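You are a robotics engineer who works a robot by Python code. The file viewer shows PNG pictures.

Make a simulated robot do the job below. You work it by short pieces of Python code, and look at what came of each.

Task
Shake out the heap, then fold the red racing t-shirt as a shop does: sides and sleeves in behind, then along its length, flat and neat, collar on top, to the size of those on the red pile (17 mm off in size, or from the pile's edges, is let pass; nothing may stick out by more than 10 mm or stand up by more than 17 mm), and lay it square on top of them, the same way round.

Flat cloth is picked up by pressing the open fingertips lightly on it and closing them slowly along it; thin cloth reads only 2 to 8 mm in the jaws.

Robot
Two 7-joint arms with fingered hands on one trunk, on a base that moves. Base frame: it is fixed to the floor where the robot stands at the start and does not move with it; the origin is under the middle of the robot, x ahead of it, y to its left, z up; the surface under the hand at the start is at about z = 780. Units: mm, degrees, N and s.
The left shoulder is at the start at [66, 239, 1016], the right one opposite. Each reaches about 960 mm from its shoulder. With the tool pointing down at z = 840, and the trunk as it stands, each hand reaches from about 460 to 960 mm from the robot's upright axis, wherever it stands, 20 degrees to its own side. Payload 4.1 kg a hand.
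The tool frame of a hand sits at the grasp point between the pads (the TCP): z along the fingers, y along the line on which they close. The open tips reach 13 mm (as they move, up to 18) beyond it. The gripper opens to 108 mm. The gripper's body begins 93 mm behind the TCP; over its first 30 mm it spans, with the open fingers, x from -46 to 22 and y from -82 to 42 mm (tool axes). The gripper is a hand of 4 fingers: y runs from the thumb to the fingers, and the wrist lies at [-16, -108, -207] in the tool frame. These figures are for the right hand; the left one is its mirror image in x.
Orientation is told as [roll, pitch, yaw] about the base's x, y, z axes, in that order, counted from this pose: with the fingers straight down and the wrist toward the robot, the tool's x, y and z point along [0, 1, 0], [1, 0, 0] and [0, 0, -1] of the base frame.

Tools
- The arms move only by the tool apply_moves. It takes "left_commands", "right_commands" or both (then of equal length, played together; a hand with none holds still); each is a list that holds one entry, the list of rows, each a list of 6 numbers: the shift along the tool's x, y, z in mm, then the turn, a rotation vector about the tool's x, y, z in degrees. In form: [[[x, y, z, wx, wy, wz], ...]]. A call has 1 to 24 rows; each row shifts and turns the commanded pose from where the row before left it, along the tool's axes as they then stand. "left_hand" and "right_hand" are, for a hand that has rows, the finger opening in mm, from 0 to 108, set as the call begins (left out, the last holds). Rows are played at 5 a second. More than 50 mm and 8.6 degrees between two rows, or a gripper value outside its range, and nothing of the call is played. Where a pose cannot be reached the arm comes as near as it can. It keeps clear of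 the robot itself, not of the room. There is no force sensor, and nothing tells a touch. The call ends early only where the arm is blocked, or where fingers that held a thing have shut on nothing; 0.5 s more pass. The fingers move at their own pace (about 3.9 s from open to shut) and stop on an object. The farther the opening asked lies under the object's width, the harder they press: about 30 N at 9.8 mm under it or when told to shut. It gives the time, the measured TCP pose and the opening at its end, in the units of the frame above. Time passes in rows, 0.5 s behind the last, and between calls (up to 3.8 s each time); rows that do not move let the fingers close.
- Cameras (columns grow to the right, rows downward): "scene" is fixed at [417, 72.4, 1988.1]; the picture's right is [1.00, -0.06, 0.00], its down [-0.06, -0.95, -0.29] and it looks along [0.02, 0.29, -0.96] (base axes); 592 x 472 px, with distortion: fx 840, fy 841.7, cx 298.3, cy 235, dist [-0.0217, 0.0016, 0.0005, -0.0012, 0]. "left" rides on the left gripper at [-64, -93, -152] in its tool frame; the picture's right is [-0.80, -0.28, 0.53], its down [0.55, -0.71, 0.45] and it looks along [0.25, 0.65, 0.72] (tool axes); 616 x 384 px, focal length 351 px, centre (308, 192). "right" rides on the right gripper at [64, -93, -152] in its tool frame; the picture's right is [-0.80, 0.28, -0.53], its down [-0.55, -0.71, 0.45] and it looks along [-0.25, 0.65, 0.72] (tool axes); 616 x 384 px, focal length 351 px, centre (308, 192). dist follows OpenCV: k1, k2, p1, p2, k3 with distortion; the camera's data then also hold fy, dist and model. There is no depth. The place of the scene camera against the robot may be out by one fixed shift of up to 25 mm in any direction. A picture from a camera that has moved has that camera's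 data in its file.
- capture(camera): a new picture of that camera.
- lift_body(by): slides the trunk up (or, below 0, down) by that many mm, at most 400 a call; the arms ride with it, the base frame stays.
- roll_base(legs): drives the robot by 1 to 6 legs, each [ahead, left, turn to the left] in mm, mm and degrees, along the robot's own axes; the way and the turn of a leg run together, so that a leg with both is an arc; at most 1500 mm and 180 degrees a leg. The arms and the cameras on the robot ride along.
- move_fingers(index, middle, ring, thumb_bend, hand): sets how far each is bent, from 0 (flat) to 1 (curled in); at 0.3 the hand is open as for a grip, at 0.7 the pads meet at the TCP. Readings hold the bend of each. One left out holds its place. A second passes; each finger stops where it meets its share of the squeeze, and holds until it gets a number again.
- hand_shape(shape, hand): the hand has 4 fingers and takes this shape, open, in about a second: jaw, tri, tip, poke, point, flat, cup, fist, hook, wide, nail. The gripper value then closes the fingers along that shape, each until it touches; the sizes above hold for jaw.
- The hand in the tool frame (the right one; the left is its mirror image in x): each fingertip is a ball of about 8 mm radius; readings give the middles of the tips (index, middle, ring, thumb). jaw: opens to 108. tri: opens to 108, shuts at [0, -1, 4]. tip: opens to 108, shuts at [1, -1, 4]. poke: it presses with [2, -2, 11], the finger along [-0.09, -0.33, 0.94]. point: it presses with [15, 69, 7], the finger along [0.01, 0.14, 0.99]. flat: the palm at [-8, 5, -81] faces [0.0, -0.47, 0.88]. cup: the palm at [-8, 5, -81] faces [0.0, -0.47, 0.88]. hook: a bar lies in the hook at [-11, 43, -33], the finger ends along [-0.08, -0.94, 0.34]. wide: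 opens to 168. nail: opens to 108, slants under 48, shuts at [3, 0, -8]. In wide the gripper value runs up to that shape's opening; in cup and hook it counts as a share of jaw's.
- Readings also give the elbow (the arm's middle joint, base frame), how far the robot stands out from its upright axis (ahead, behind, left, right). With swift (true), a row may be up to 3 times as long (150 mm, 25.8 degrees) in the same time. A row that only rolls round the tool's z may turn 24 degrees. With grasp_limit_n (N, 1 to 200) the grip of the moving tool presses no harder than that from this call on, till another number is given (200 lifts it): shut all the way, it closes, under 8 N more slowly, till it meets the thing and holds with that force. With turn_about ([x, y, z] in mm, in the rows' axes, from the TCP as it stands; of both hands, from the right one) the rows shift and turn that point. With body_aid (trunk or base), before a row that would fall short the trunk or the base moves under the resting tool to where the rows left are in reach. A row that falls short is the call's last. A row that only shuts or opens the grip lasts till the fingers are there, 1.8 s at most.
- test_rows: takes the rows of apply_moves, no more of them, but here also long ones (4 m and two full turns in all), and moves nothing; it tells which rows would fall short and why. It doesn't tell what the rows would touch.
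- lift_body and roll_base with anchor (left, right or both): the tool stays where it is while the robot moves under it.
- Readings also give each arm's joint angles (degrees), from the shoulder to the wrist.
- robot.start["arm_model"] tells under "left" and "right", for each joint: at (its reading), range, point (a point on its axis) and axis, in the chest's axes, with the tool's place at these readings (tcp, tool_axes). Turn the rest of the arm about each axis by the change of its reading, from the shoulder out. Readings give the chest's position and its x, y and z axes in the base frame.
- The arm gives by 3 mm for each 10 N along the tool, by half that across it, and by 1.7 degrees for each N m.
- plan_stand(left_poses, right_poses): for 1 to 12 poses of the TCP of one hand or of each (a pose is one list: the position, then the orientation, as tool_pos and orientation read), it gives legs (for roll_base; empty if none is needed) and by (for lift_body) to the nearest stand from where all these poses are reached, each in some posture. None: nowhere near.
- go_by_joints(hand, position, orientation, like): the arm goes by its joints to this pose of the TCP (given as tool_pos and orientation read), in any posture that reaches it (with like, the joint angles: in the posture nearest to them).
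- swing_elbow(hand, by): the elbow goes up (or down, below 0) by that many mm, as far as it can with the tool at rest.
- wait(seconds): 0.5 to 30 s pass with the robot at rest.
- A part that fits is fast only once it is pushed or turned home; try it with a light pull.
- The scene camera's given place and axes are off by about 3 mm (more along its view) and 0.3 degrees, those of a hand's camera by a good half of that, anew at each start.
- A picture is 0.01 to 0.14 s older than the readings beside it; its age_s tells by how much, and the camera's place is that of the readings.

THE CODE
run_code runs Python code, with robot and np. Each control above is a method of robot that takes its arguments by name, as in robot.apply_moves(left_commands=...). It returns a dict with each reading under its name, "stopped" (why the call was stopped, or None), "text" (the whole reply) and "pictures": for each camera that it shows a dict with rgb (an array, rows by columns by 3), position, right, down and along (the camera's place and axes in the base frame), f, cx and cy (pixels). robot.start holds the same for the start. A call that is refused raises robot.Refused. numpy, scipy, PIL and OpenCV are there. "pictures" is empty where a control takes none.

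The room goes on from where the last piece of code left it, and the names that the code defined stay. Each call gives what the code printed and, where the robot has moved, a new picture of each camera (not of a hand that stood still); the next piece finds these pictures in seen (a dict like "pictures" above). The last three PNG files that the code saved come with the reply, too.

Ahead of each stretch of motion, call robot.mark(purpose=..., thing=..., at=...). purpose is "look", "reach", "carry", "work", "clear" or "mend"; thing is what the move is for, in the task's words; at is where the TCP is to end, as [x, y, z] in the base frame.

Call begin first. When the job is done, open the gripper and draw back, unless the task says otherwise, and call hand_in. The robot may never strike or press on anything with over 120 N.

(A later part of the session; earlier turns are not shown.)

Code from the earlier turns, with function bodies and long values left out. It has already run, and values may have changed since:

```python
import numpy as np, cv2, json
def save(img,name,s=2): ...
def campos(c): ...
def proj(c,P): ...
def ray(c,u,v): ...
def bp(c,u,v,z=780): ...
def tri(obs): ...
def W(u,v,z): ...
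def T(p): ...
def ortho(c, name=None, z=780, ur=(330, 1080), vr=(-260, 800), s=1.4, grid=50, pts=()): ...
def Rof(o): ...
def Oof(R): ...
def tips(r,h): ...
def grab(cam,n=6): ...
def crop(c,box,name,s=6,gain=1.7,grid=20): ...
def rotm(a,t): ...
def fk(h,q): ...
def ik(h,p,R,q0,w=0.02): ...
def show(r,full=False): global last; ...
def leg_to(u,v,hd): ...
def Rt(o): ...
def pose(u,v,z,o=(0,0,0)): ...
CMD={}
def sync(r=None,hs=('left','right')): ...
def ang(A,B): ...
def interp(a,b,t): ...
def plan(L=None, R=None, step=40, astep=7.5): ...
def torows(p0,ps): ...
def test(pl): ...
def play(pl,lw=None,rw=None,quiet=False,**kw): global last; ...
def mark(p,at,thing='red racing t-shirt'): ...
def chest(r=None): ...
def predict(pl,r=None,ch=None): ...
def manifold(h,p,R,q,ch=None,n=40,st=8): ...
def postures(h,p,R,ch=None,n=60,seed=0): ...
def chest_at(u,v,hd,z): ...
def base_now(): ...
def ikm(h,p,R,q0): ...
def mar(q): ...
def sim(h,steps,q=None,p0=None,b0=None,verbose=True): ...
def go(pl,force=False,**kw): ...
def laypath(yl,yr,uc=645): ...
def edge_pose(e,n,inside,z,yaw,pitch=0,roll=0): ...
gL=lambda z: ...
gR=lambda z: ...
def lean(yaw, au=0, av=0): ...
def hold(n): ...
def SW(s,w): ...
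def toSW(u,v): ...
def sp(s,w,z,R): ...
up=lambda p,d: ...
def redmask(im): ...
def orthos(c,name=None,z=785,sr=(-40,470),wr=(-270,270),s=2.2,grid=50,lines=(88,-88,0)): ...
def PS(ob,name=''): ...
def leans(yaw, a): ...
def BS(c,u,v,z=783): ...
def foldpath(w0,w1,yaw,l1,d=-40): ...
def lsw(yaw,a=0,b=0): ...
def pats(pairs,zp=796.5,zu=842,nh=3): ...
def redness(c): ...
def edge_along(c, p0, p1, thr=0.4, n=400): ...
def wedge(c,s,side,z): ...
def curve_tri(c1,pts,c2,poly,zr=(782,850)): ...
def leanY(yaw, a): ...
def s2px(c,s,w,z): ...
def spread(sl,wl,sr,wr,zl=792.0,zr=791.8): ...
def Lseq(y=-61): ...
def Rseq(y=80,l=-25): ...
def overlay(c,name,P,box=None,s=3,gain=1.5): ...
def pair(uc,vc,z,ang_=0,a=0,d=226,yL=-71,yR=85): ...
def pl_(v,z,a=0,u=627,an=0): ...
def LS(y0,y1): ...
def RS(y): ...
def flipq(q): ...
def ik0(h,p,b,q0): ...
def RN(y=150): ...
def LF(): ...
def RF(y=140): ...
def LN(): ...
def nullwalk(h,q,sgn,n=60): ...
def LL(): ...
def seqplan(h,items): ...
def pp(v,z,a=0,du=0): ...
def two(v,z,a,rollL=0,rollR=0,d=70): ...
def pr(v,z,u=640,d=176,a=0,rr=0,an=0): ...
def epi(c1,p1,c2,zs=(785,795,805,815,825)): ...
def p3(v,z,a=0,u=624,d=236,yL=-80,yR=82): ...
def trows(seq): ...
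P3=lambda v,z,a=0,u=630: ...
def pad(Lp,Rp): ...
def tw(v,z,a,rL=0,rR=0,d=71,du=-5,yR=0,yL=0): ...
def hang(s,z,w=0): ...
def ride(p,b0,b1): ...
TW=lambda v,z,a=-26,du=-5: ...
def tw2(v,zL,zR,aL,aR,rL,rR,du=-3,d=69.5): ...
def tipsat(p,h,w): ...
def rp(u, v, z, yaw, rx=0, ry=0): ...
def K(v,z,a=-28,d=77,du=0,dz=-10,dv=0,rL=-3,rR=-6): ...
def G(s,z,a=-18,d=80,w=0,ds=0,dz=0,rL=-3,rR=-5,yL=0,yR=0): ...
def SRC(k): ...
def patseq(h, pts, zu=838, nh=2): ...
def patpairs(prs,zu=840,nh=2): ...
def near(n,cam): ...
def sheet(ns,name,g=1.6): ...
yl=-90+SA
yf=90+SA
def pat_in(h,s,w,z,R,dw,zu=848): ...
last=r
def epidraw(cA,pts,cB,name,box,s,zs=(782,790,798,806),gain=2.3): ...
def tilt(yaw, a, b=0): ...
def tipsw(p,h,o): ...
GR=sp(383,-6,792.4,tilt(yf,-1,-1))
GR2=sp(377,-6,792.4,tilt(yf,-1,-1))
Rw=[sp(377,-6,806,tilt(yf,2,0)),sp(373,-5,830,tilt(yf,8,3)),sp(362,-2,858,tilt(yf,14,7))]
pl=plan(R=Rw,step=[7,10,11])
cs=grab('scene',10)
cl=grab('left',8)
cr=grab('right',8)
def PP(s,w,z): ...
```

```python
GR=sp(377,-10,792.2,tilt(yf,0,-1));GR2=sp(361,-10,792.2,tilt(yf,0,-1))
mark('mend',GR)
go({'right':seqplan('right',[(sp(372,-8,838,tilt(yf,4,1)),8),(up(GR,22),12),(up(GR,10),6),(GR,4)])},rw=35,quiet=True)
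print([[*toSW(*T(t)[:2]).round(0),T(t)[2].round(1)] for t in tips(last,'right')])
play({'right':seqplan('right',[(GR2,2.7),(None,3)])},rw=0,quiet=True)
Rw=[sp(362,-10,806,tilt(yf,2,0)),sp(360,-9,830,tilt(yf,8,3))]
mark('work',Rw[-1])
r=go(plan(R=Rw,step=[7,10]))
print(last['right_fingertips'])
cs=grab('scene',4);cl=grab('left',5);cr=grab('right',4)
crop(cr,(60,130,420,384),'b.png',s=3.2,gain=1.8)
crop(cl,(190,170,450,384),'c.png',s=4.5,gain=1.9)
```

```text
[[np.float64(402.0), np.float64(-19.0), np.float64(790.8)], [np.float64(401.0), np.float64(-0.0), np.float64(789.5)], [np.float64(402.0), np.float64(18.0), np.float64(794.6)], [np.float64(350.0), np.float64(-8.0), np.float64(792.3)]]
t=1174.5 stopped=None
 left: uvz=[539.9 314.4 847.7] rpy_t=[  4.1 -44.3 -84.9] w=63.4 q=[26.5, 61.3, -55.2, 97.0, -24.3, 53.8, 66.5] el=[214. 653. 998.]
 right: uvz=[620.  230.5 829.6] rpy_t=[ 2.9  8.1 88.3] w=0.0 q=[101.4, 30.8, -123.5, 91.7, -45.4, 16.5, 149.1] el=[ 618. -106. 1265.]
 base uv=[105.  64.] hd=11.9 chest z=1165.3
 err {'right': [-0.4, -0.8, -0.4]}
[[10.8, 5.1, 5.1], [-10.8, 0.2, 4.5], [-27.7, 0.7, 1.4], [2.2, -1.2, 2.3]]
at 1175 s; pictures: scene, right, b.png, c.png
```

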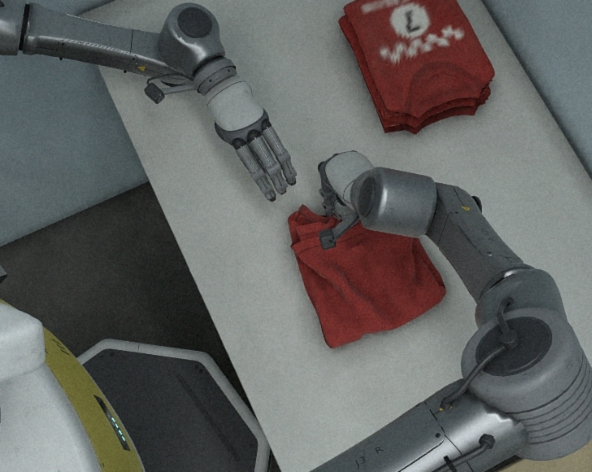

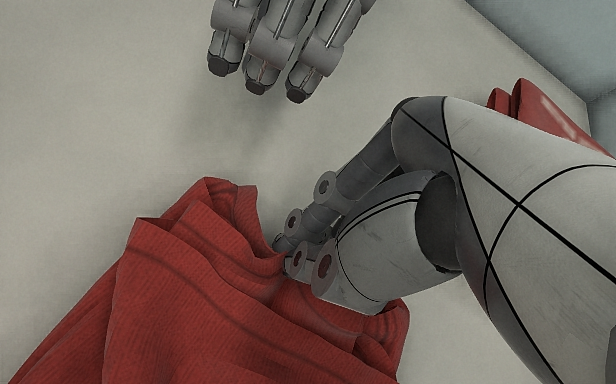

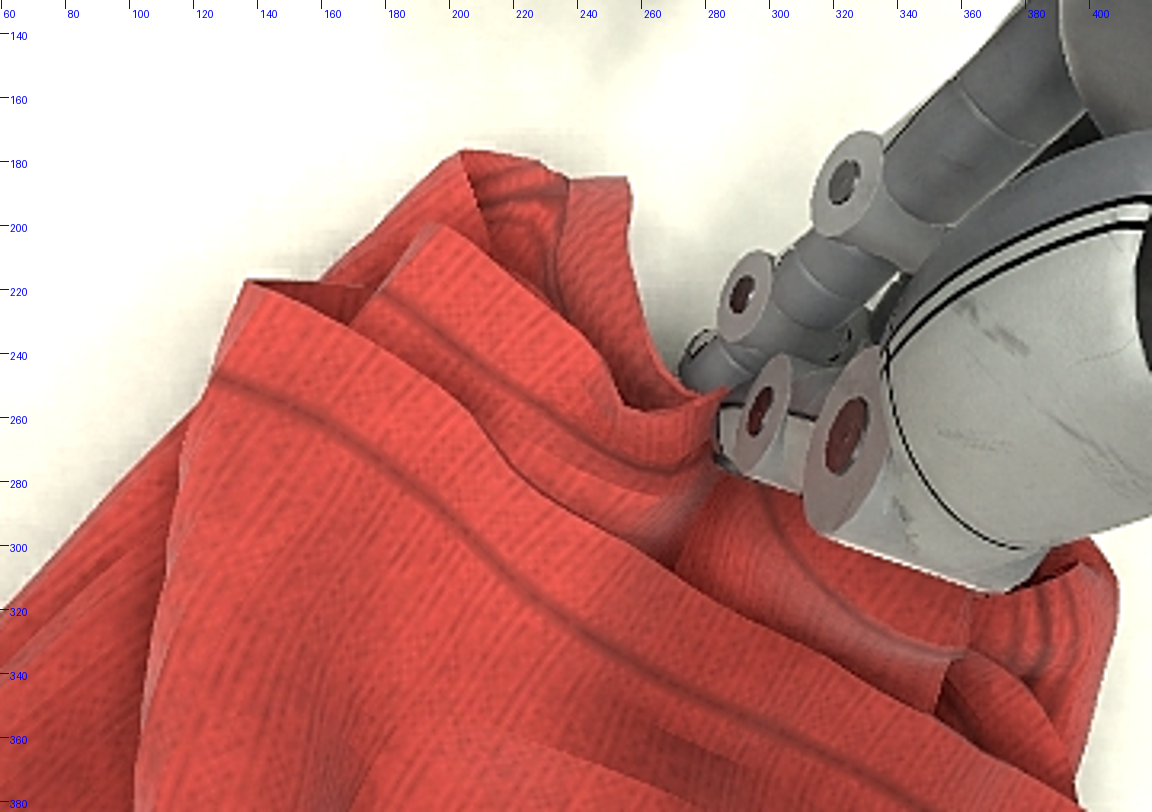

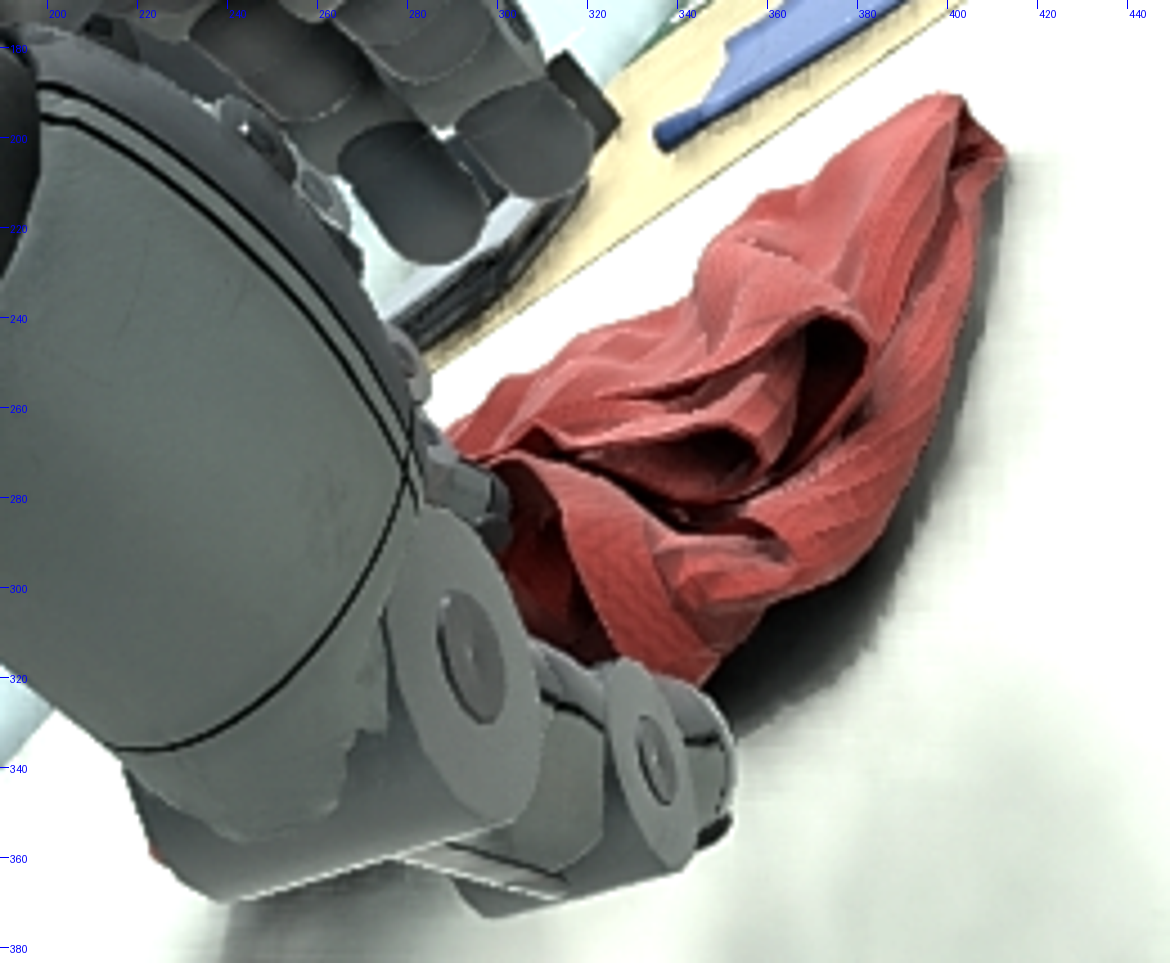

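```python
Rw=[sp(354,-8,850,tilt(yf,11,5)),sp(346,-7,868,tilt(yf,13,7))]
mark('work',Rw[-1])
r=go(plan(R=Rw,step=10))
cs=grab('scene',6);cl=grab('left',6);cr=grab('right',6)
crop(cr,(60,130,420,384),'b.png',s=3.2,gain=1.8)
crop(cl,(240,170,450,384),'c.png',s=5,gain=2.0)
crop(cs,(270,170,450,360),'a.png',s=6,gain=1.9)
```

```text
t=1176.3 stopped=None
 left: uvz=[539.9 314.2 847.6] rpy_t=[  4.1 -44.3 -84.9] w=63.4 q=[26.5, 61.3, -55.2, 97.0, -24.3, 53.8, 66.4] el=[214. 653. 998.]
 right: uvz=[622.  217.  867.5] rpy_t=[ 7.1 12.9 89.9] w=0.0 q=[103.6, 32.9, -121.0, 90.3, -41.1, 28.0, 146.9] el=[ 615. -116. 1284.]
 base uv=[105.  64.] hd=11.9 chest z=1165.4
 err {'right': [0.1, -0.3, -0.5]}
at 1177 s; pictures: scene, right, b.png, c.png, a.png
```

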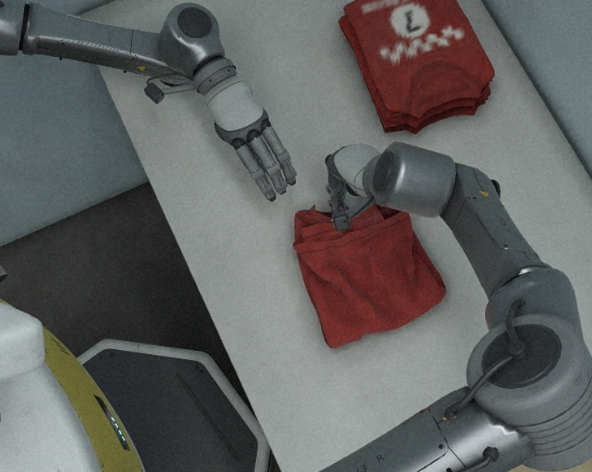

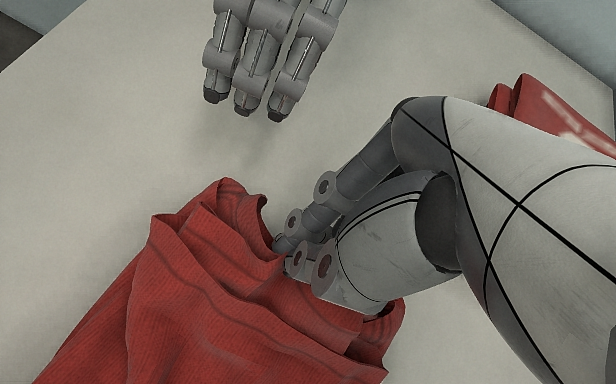

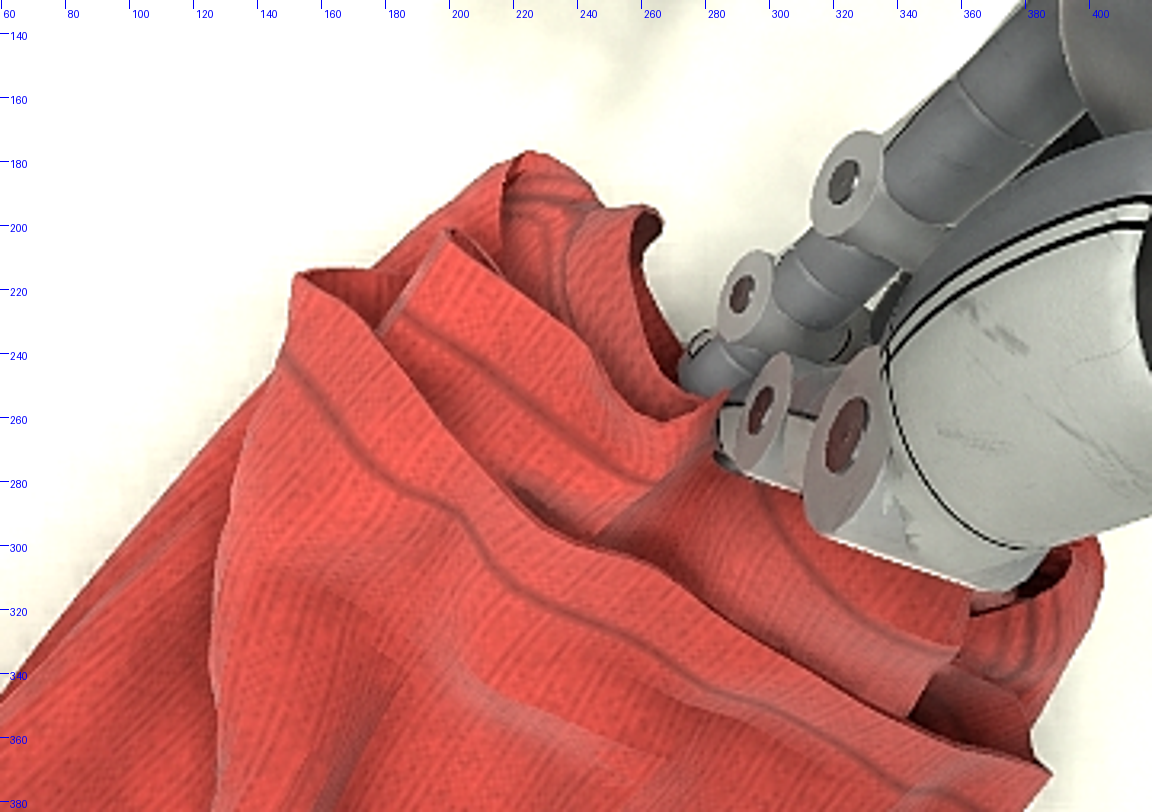

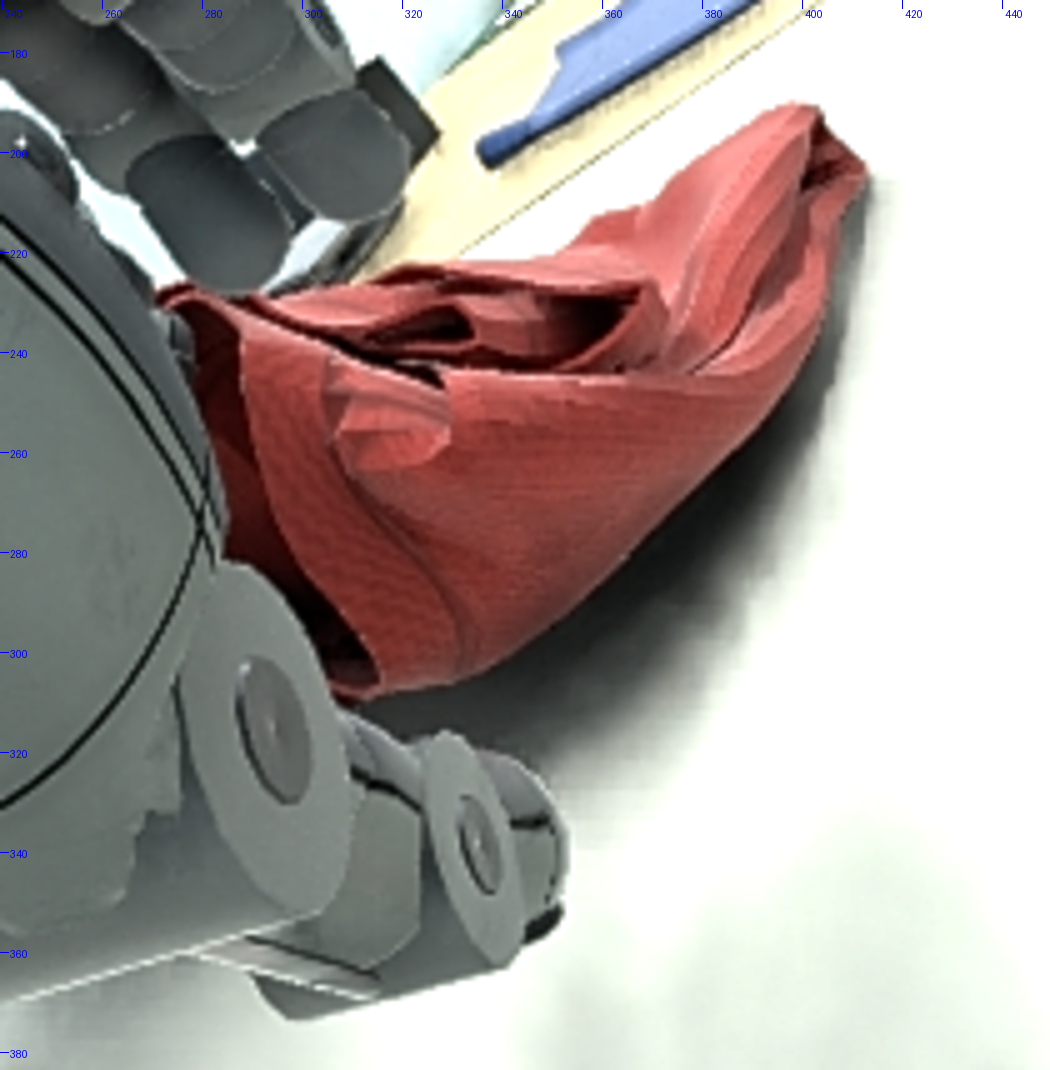

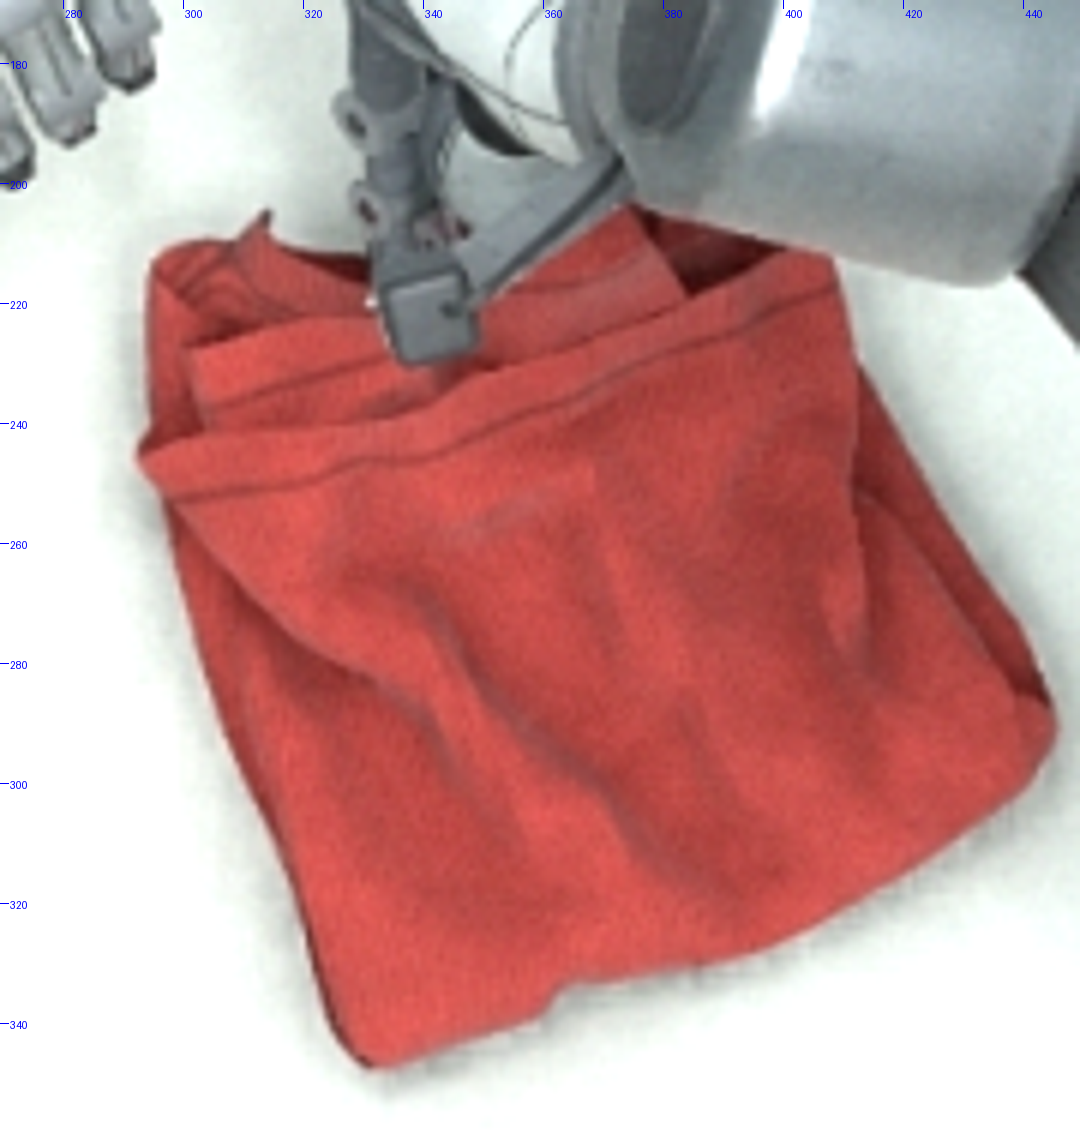

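```python
PS([(cl,327,250),(cr,224,177),(cs,295,212)],'shoulder corner')
PS([(cl,290,262),(cr,262,194),(cs,314,204.5)],'collar tip')
PS([(cl,367,226),(cr,152,215),(cs,292.5,245)],'front hem corner')
PS([(cl,333,234),(cr,200,202),(cs,300,227.5)],'back hem corner')
for p in [(315,307),(332,304),(350,292),(370,275),(390,255),(302,285)]:
    print(p,[BS(cl,*p,z).tolist() for z in (785,795,805,815,825)])
```

```text
shoulder corner [379.9 -69.6] [560.5 253.3 835.7] [[-1.8, 1.1], [-0.5, -1.4], [-0.0, 0.9]]
collar tip [379.1 -41.3] [588.8 251.6 843. ] [[1.1, -0.8], [2.7, 1.8], [-0.9, -0.1]]
front hem corner [339.5 -91.4] [537.3 213.7 825.2] [[-0.0, -0.3], [1.4, 0.3], [-0.3, 0.3]]
back hem corner [356.3 -71.9] [557.4 229.8 838.1] [[0.3, -0.3], [0.2, 0.5], [-0.0, -0.2]]
(315, 307) [[331.0, 1.0], [357.0, -17.0], [383.0, -35.0], [409.0, -54.0], [435.0, -72.0]]
(332, 304) [[344.0, -24.0], [369.0, -39.0], [394.0, -55.0], [419.0, -71.0], [443.0, -87.0]]
(350, 292) [[340.0, -43.0], [366.0, -57.0], [391.0, -71.0], [416.0, -85.0], [441.0, -99.0]]
(370, 275) [[329.0, -62.0], [355.0, -74.0], [381.0, -86.0], [408.0, -98.0], [434.0, -111.0]]
(390, 255) [[311.0, -81.0], [339.0, -91.0], [367.0, -102.0], [395.0, -112.0], [423.0, -122.0]]
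(302, 285) [[249.0, 54.0], [283.0, 31.0], [317.0, 7.0], [351.0, -16.0], [385.0, -40.0]]
at 1177 s; pictures: none, as the robot has not moved
```

```python
RLs=tilt(yl+3,44,-6)
Lw=[sp(402,-76,860,RLs),sp(362,-73,840,RLs),sp(334,-71,822.5,RLs)]
Rr=sp(346,-3,868,tilt(yf,13,10))
for p in Lw: print(tipsw(p,'left',72))
pl=plan(L=Lw,R=[Rr]*3,step=[14,11,7]);predict(pl)
t=robot.test_rows(**{h+'_commands':[torows(CMD[h],pl[h])] for h in pl});print(t['text'][:600])
```

```text
[[368.0, -86.0, 886.3], [368.0, -67.0, 888.8], [372.0, -50.0, 893.5], [432.0, -70.0, 828.5]]
[[328.0, -83.0, 866.3], [328.0, -64.0, 868.8], [332.0, -47.0, 873.5], [392.0, -67.0, 808.5]]
[[300.0, -81.0, 848.8], [300.0, -62.0, 851.3], [304.0, -45.0, 856.0], [364.0, -65.0, 791.0]]
left q [ 33.  49. -62.  93. -31.  50.  67.] elbow [282. 604. 957.] vmax 649.0 zmin 957.0 err 0.0
right q [ 101.   33. -119.   87.  -38.   32.  144.] elbow [ 621. -120. 1266.] vmax -115.0 zmin 1266.0 err 0.0
every row is in reach
left fingertips at the last pose, as now bent (base frame): [[441.0, 368.0, 845.0], [457.0, 375.0, 848.0], [473.0, 385.0, 853.0], [435.0, 429.0, 793.0]]
right fingertips at the last pose, as now bent (base frame): [[486.0, 435.0, 863.0], [509.0, 438.0, 861.0], [524.0, 446.0, 861.0], [497.0, 434.0, 867.0]]
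at 1177 s; pictures: scene
```

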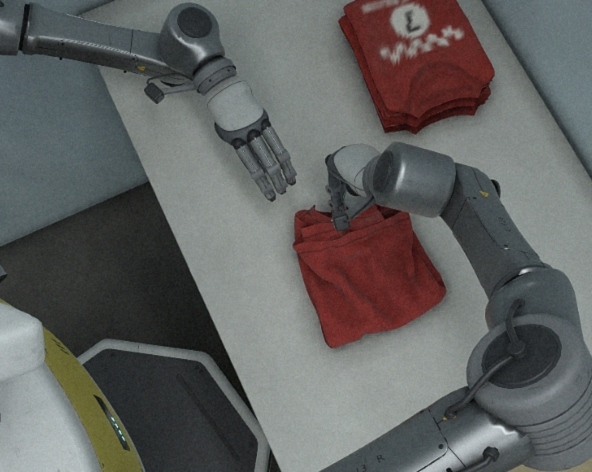

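```python
mark('reach',Lw[-1])
r=go(pl,lw=72)
cs=grab('scene',4);cl=grab('left',4);cr=grab('right',4)
crop(cr,(0,60,420,384),'b.png',s=2.8,gain=1.8)
crop(cl,(200,130,520,384),'c.png',s=3.6,gain=2.0)
```

```text
t=1179.8 stopped=None
 left: uvz=[557.1 207.8 821.9] rpy_t=[  8.4 -44.1 -94.9] w=73.1 q=[33.3, 48.9, -62.2, 93.6, -30.8, 49.9, 66.9] el=[280. 605. 958.]
 right: uvz=[626.  216.9 867.4] rpy_t=[10.4 12.8 90.6] w=0.0 q=[101.0, 33.4, -118.8, 87.6, -38.6, 32.0, 143.9] el=[ 619. -122. 1269.]
 base uv=[105.  64.] hd=11.9 chest z=1165.5
 err {'left': [-0.4, 0.3, -0.6], 'right': [0.1, -0.2, -0.6]}
at 1180 s; pictures: scene, right, left, b.png, c.png
```

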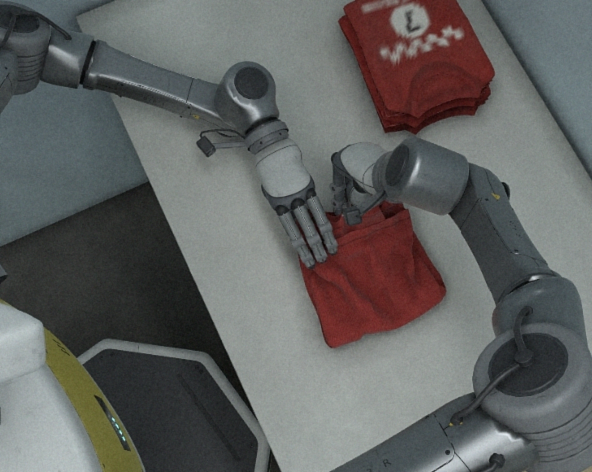

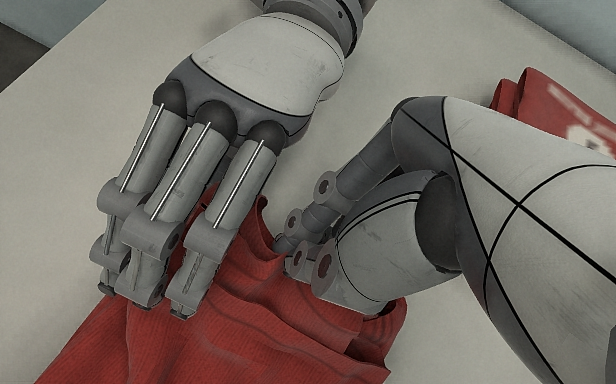

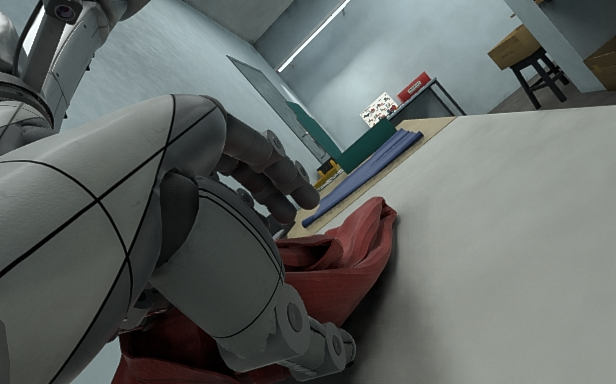

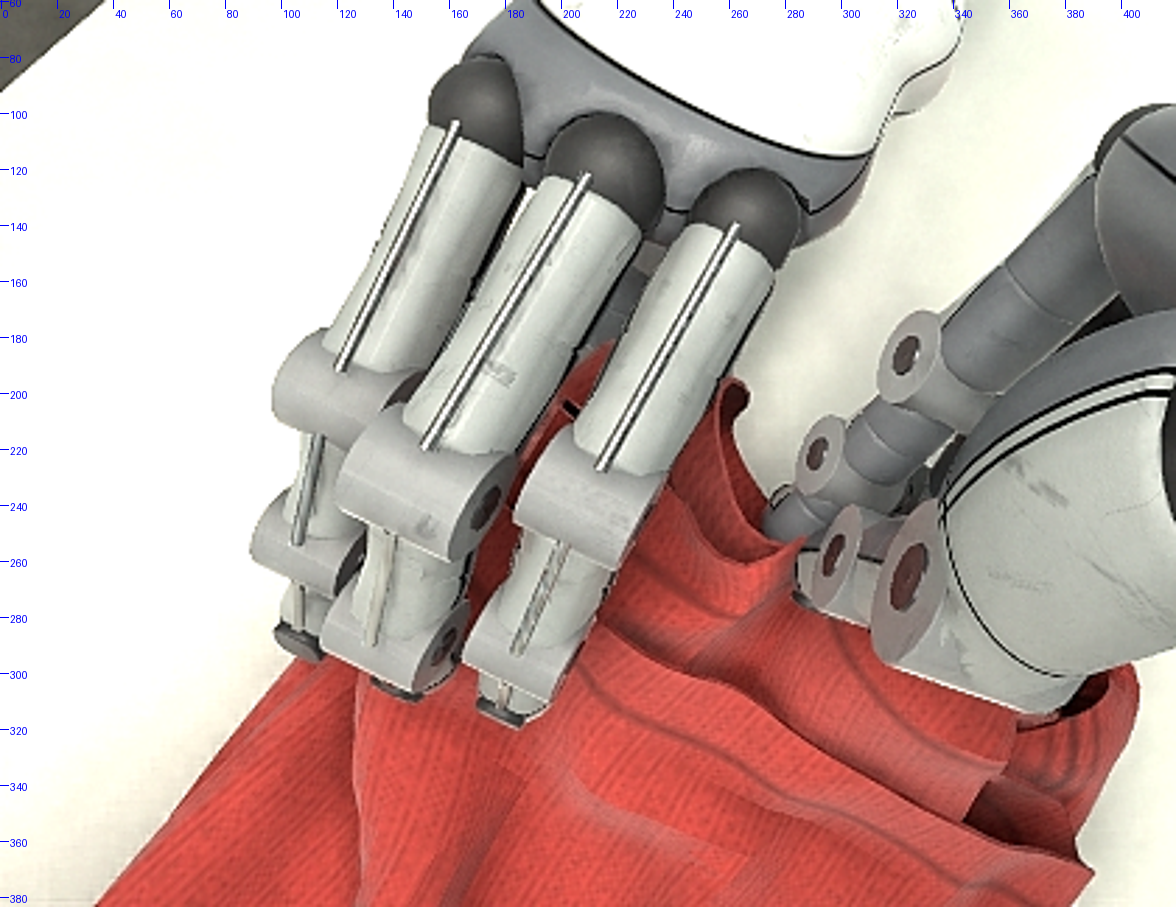

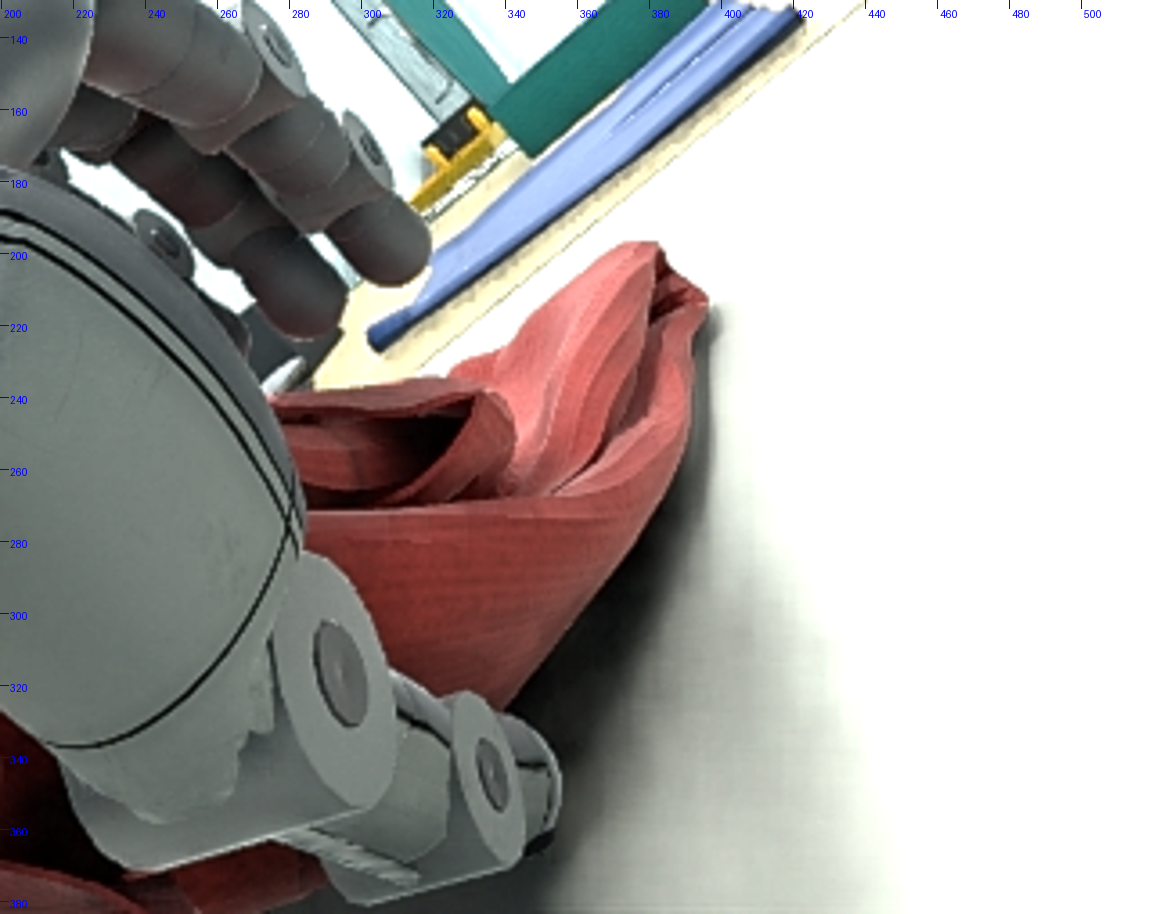

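```python
GL=sp(328,-69,822.5,RLs)
mark('reach',GL)
play({'left':seqplan('left',[(GL,2),(None,11)])},lw=0,quiet=True)
print(last['left_fingertips'],last['left_gripper_width'])
L1=sp(318,-70,846,tilt(yl+3,42,-12))
mark('work',L1)
r=go(plan(L=[L1],R=[sp(342,-2,874,tilt(yf,14,10))],step=8,astep=3))
cs=grab('scene',4);cl=grab('left',4);cr=grab('right',4)
crop(cr,(0,60,460,384),'b.png',s=2.6,gain=1.8)
crop(cl,(60,130,480,384),'c.png',s=2.9,gain=2.0)
```

```text
[[-8.4, 3.2, 5.3], [8.9, 5.3, 6.1], [28.0, 1.9, 1.1], [-0.2, -14.5, 3.1]] 0.0
t=1185.4 stopped=None
 left: uvz=[557.2 191.3 845.9] rpy_t=[ 15.9 -41.6 -99.6] w=0.0 q=[34.5, 49.9, -61.6, 99.2, -34.4, 44.4, 67.3] el=[284. 609. 966.]
 right: uvz=[626.8 213.1 873.2] rpy_t=[10.2 13.5 90.5] w=0.0 q=[102.0, 33.7, -119.2, 88.0, -38.6, 32.7, 144.4] el=[ 618. -122. 1276.]
 base uv=[105.  64.] hd=11.9 chest z=1165.4
 err {'left': [-0.7, -0.2, -0.1], 'right': [0.0, 0.0, -0.8]}
at 1185 s; pictures: scene, right, left, b.png, c.png
```

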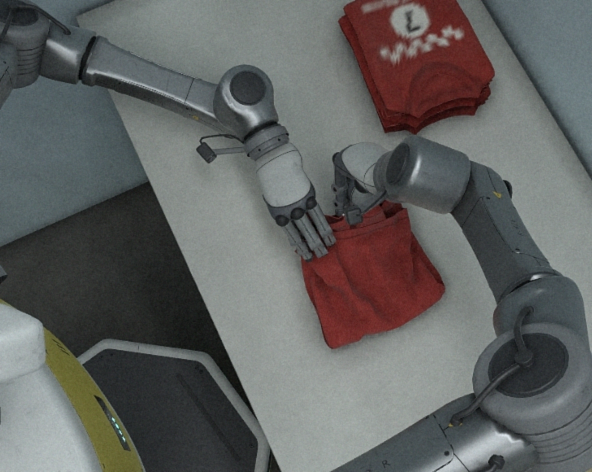

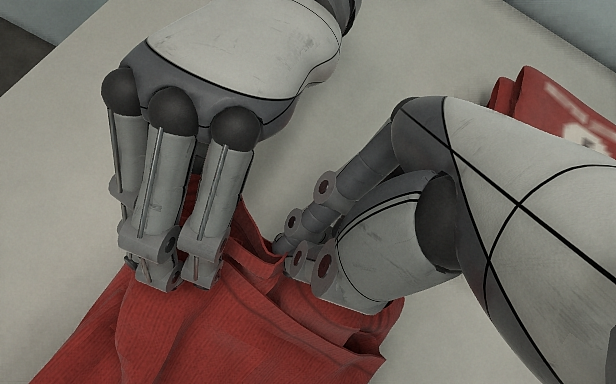

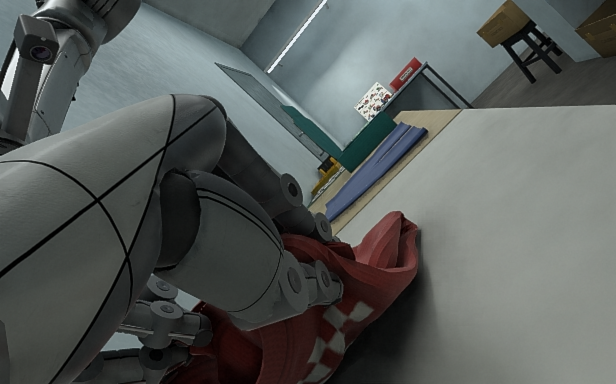

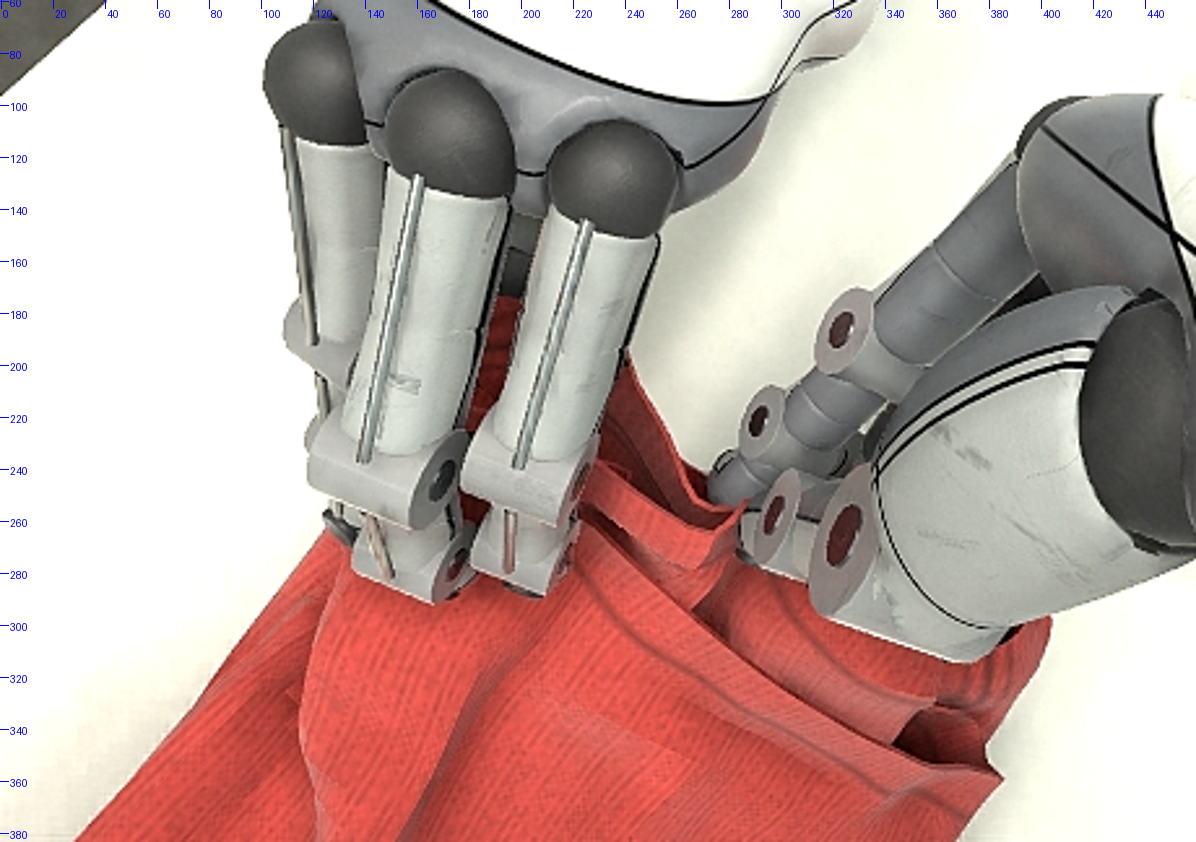

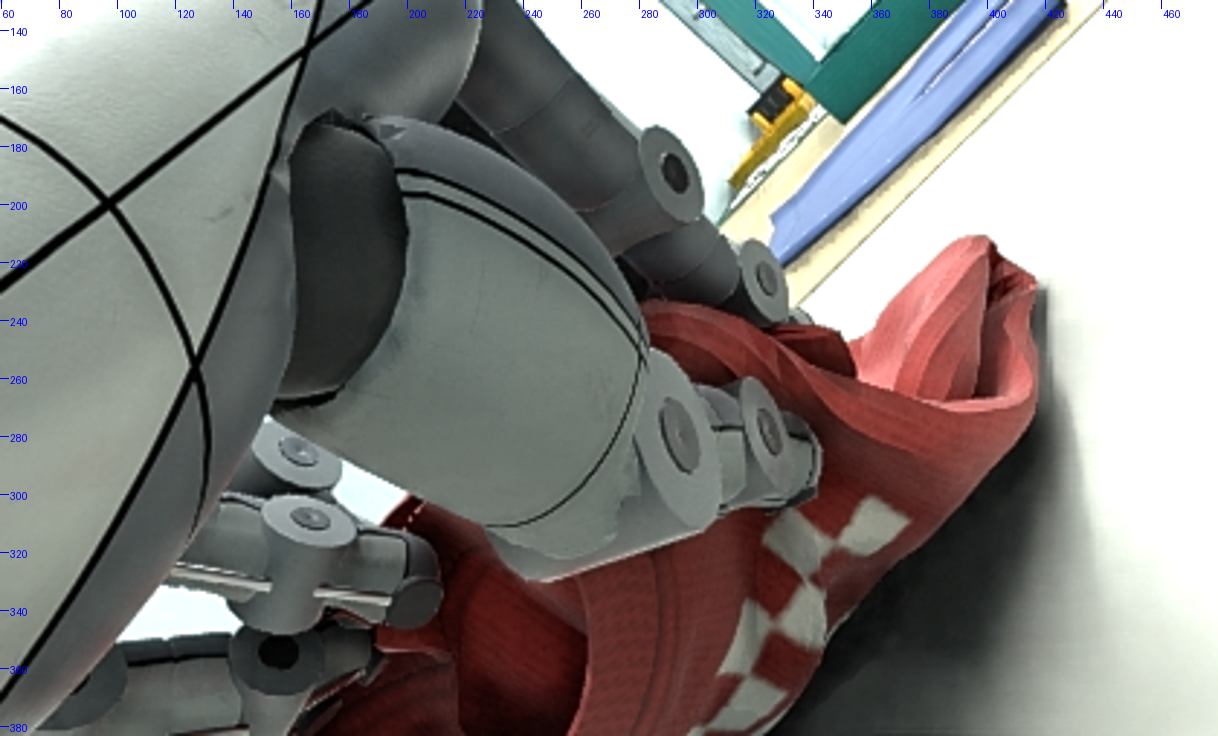

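```python
Rw=[sp(343,-2,873,tilt(yf,16,10)),sp(352,0,872,tilt(yf,19,9)),sp(378,8,874,tilt(yf,26,7)),sp(402,32,874,tilt(yf,35,3)),sp(412,54,868,tilt(yf,41,0))]
Lw=[L1,sp(316,-70,850,tilt(yl+3,42,-14)),sp(312,-70,858,tilt(yl+3,42,-17)),sp(312,-70,858,tilt(yl+3,42,-17)),sp(312,-70,858,tilt(yl+3,42,-17))]
pl=plan(L=Lw,R=Rw,step=[0.8,5,10,14,12],astep=4);predict(pl);print(len(pl['left']))
mark('reach',Rw[-1])
r=go(pl,rw=64)
cs=grab('scene',6);cl=grab('left',6);cr=grab('right',6)
crop(cr,(0,100,400,384),'b.png',s=3,gain=1.8)
crop(cl,(60,180,480,384),'c.png',s=2.9,gain=2.0)
crop(cs,(270,150,450,340),'a.png',s=6,gain=1.9)
```

```text
left q [ 34.  50. -60. 101. -36.  43.  64.] elbow [282. 609. 964.] vmax 609.0 zmin 964.0 err 0.0
right q [ 107.    3. -131.   47.  -34.   63.  147.] elbow [ 565.   66. 1239.] vmax 66.0 zmin 1239.0 err 0.0
13
t=1188.6 stopped=None
 left: uvz=[557.6 185.4 857.4] rpy_t=[  22.4  -40.8 -104. ] w=0.0 q=[34.0, 49.9, -60.2, 101.4, -35.9, 42.7, 64.9] el=[282. 609. 965.]
 right: uvz=[684.6 281.2 866.7] rpy_t=[ 0.  41.1 87.9] w=63.7 q=[105.9, 4.7, -127.1, 48.0, -39.5, 64.0, 149.1] el=[ 568.   58. 1239.]
 base uv=[105.  64.] hd=11.9 chest z=1165.0
 err {'left': [-0.2, -0.0, -0.6], 'right': [-0.6, 0.1, -1.3]}
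at 1189 s; pictures: scene, right, left, b.png, c.png, a.png
```

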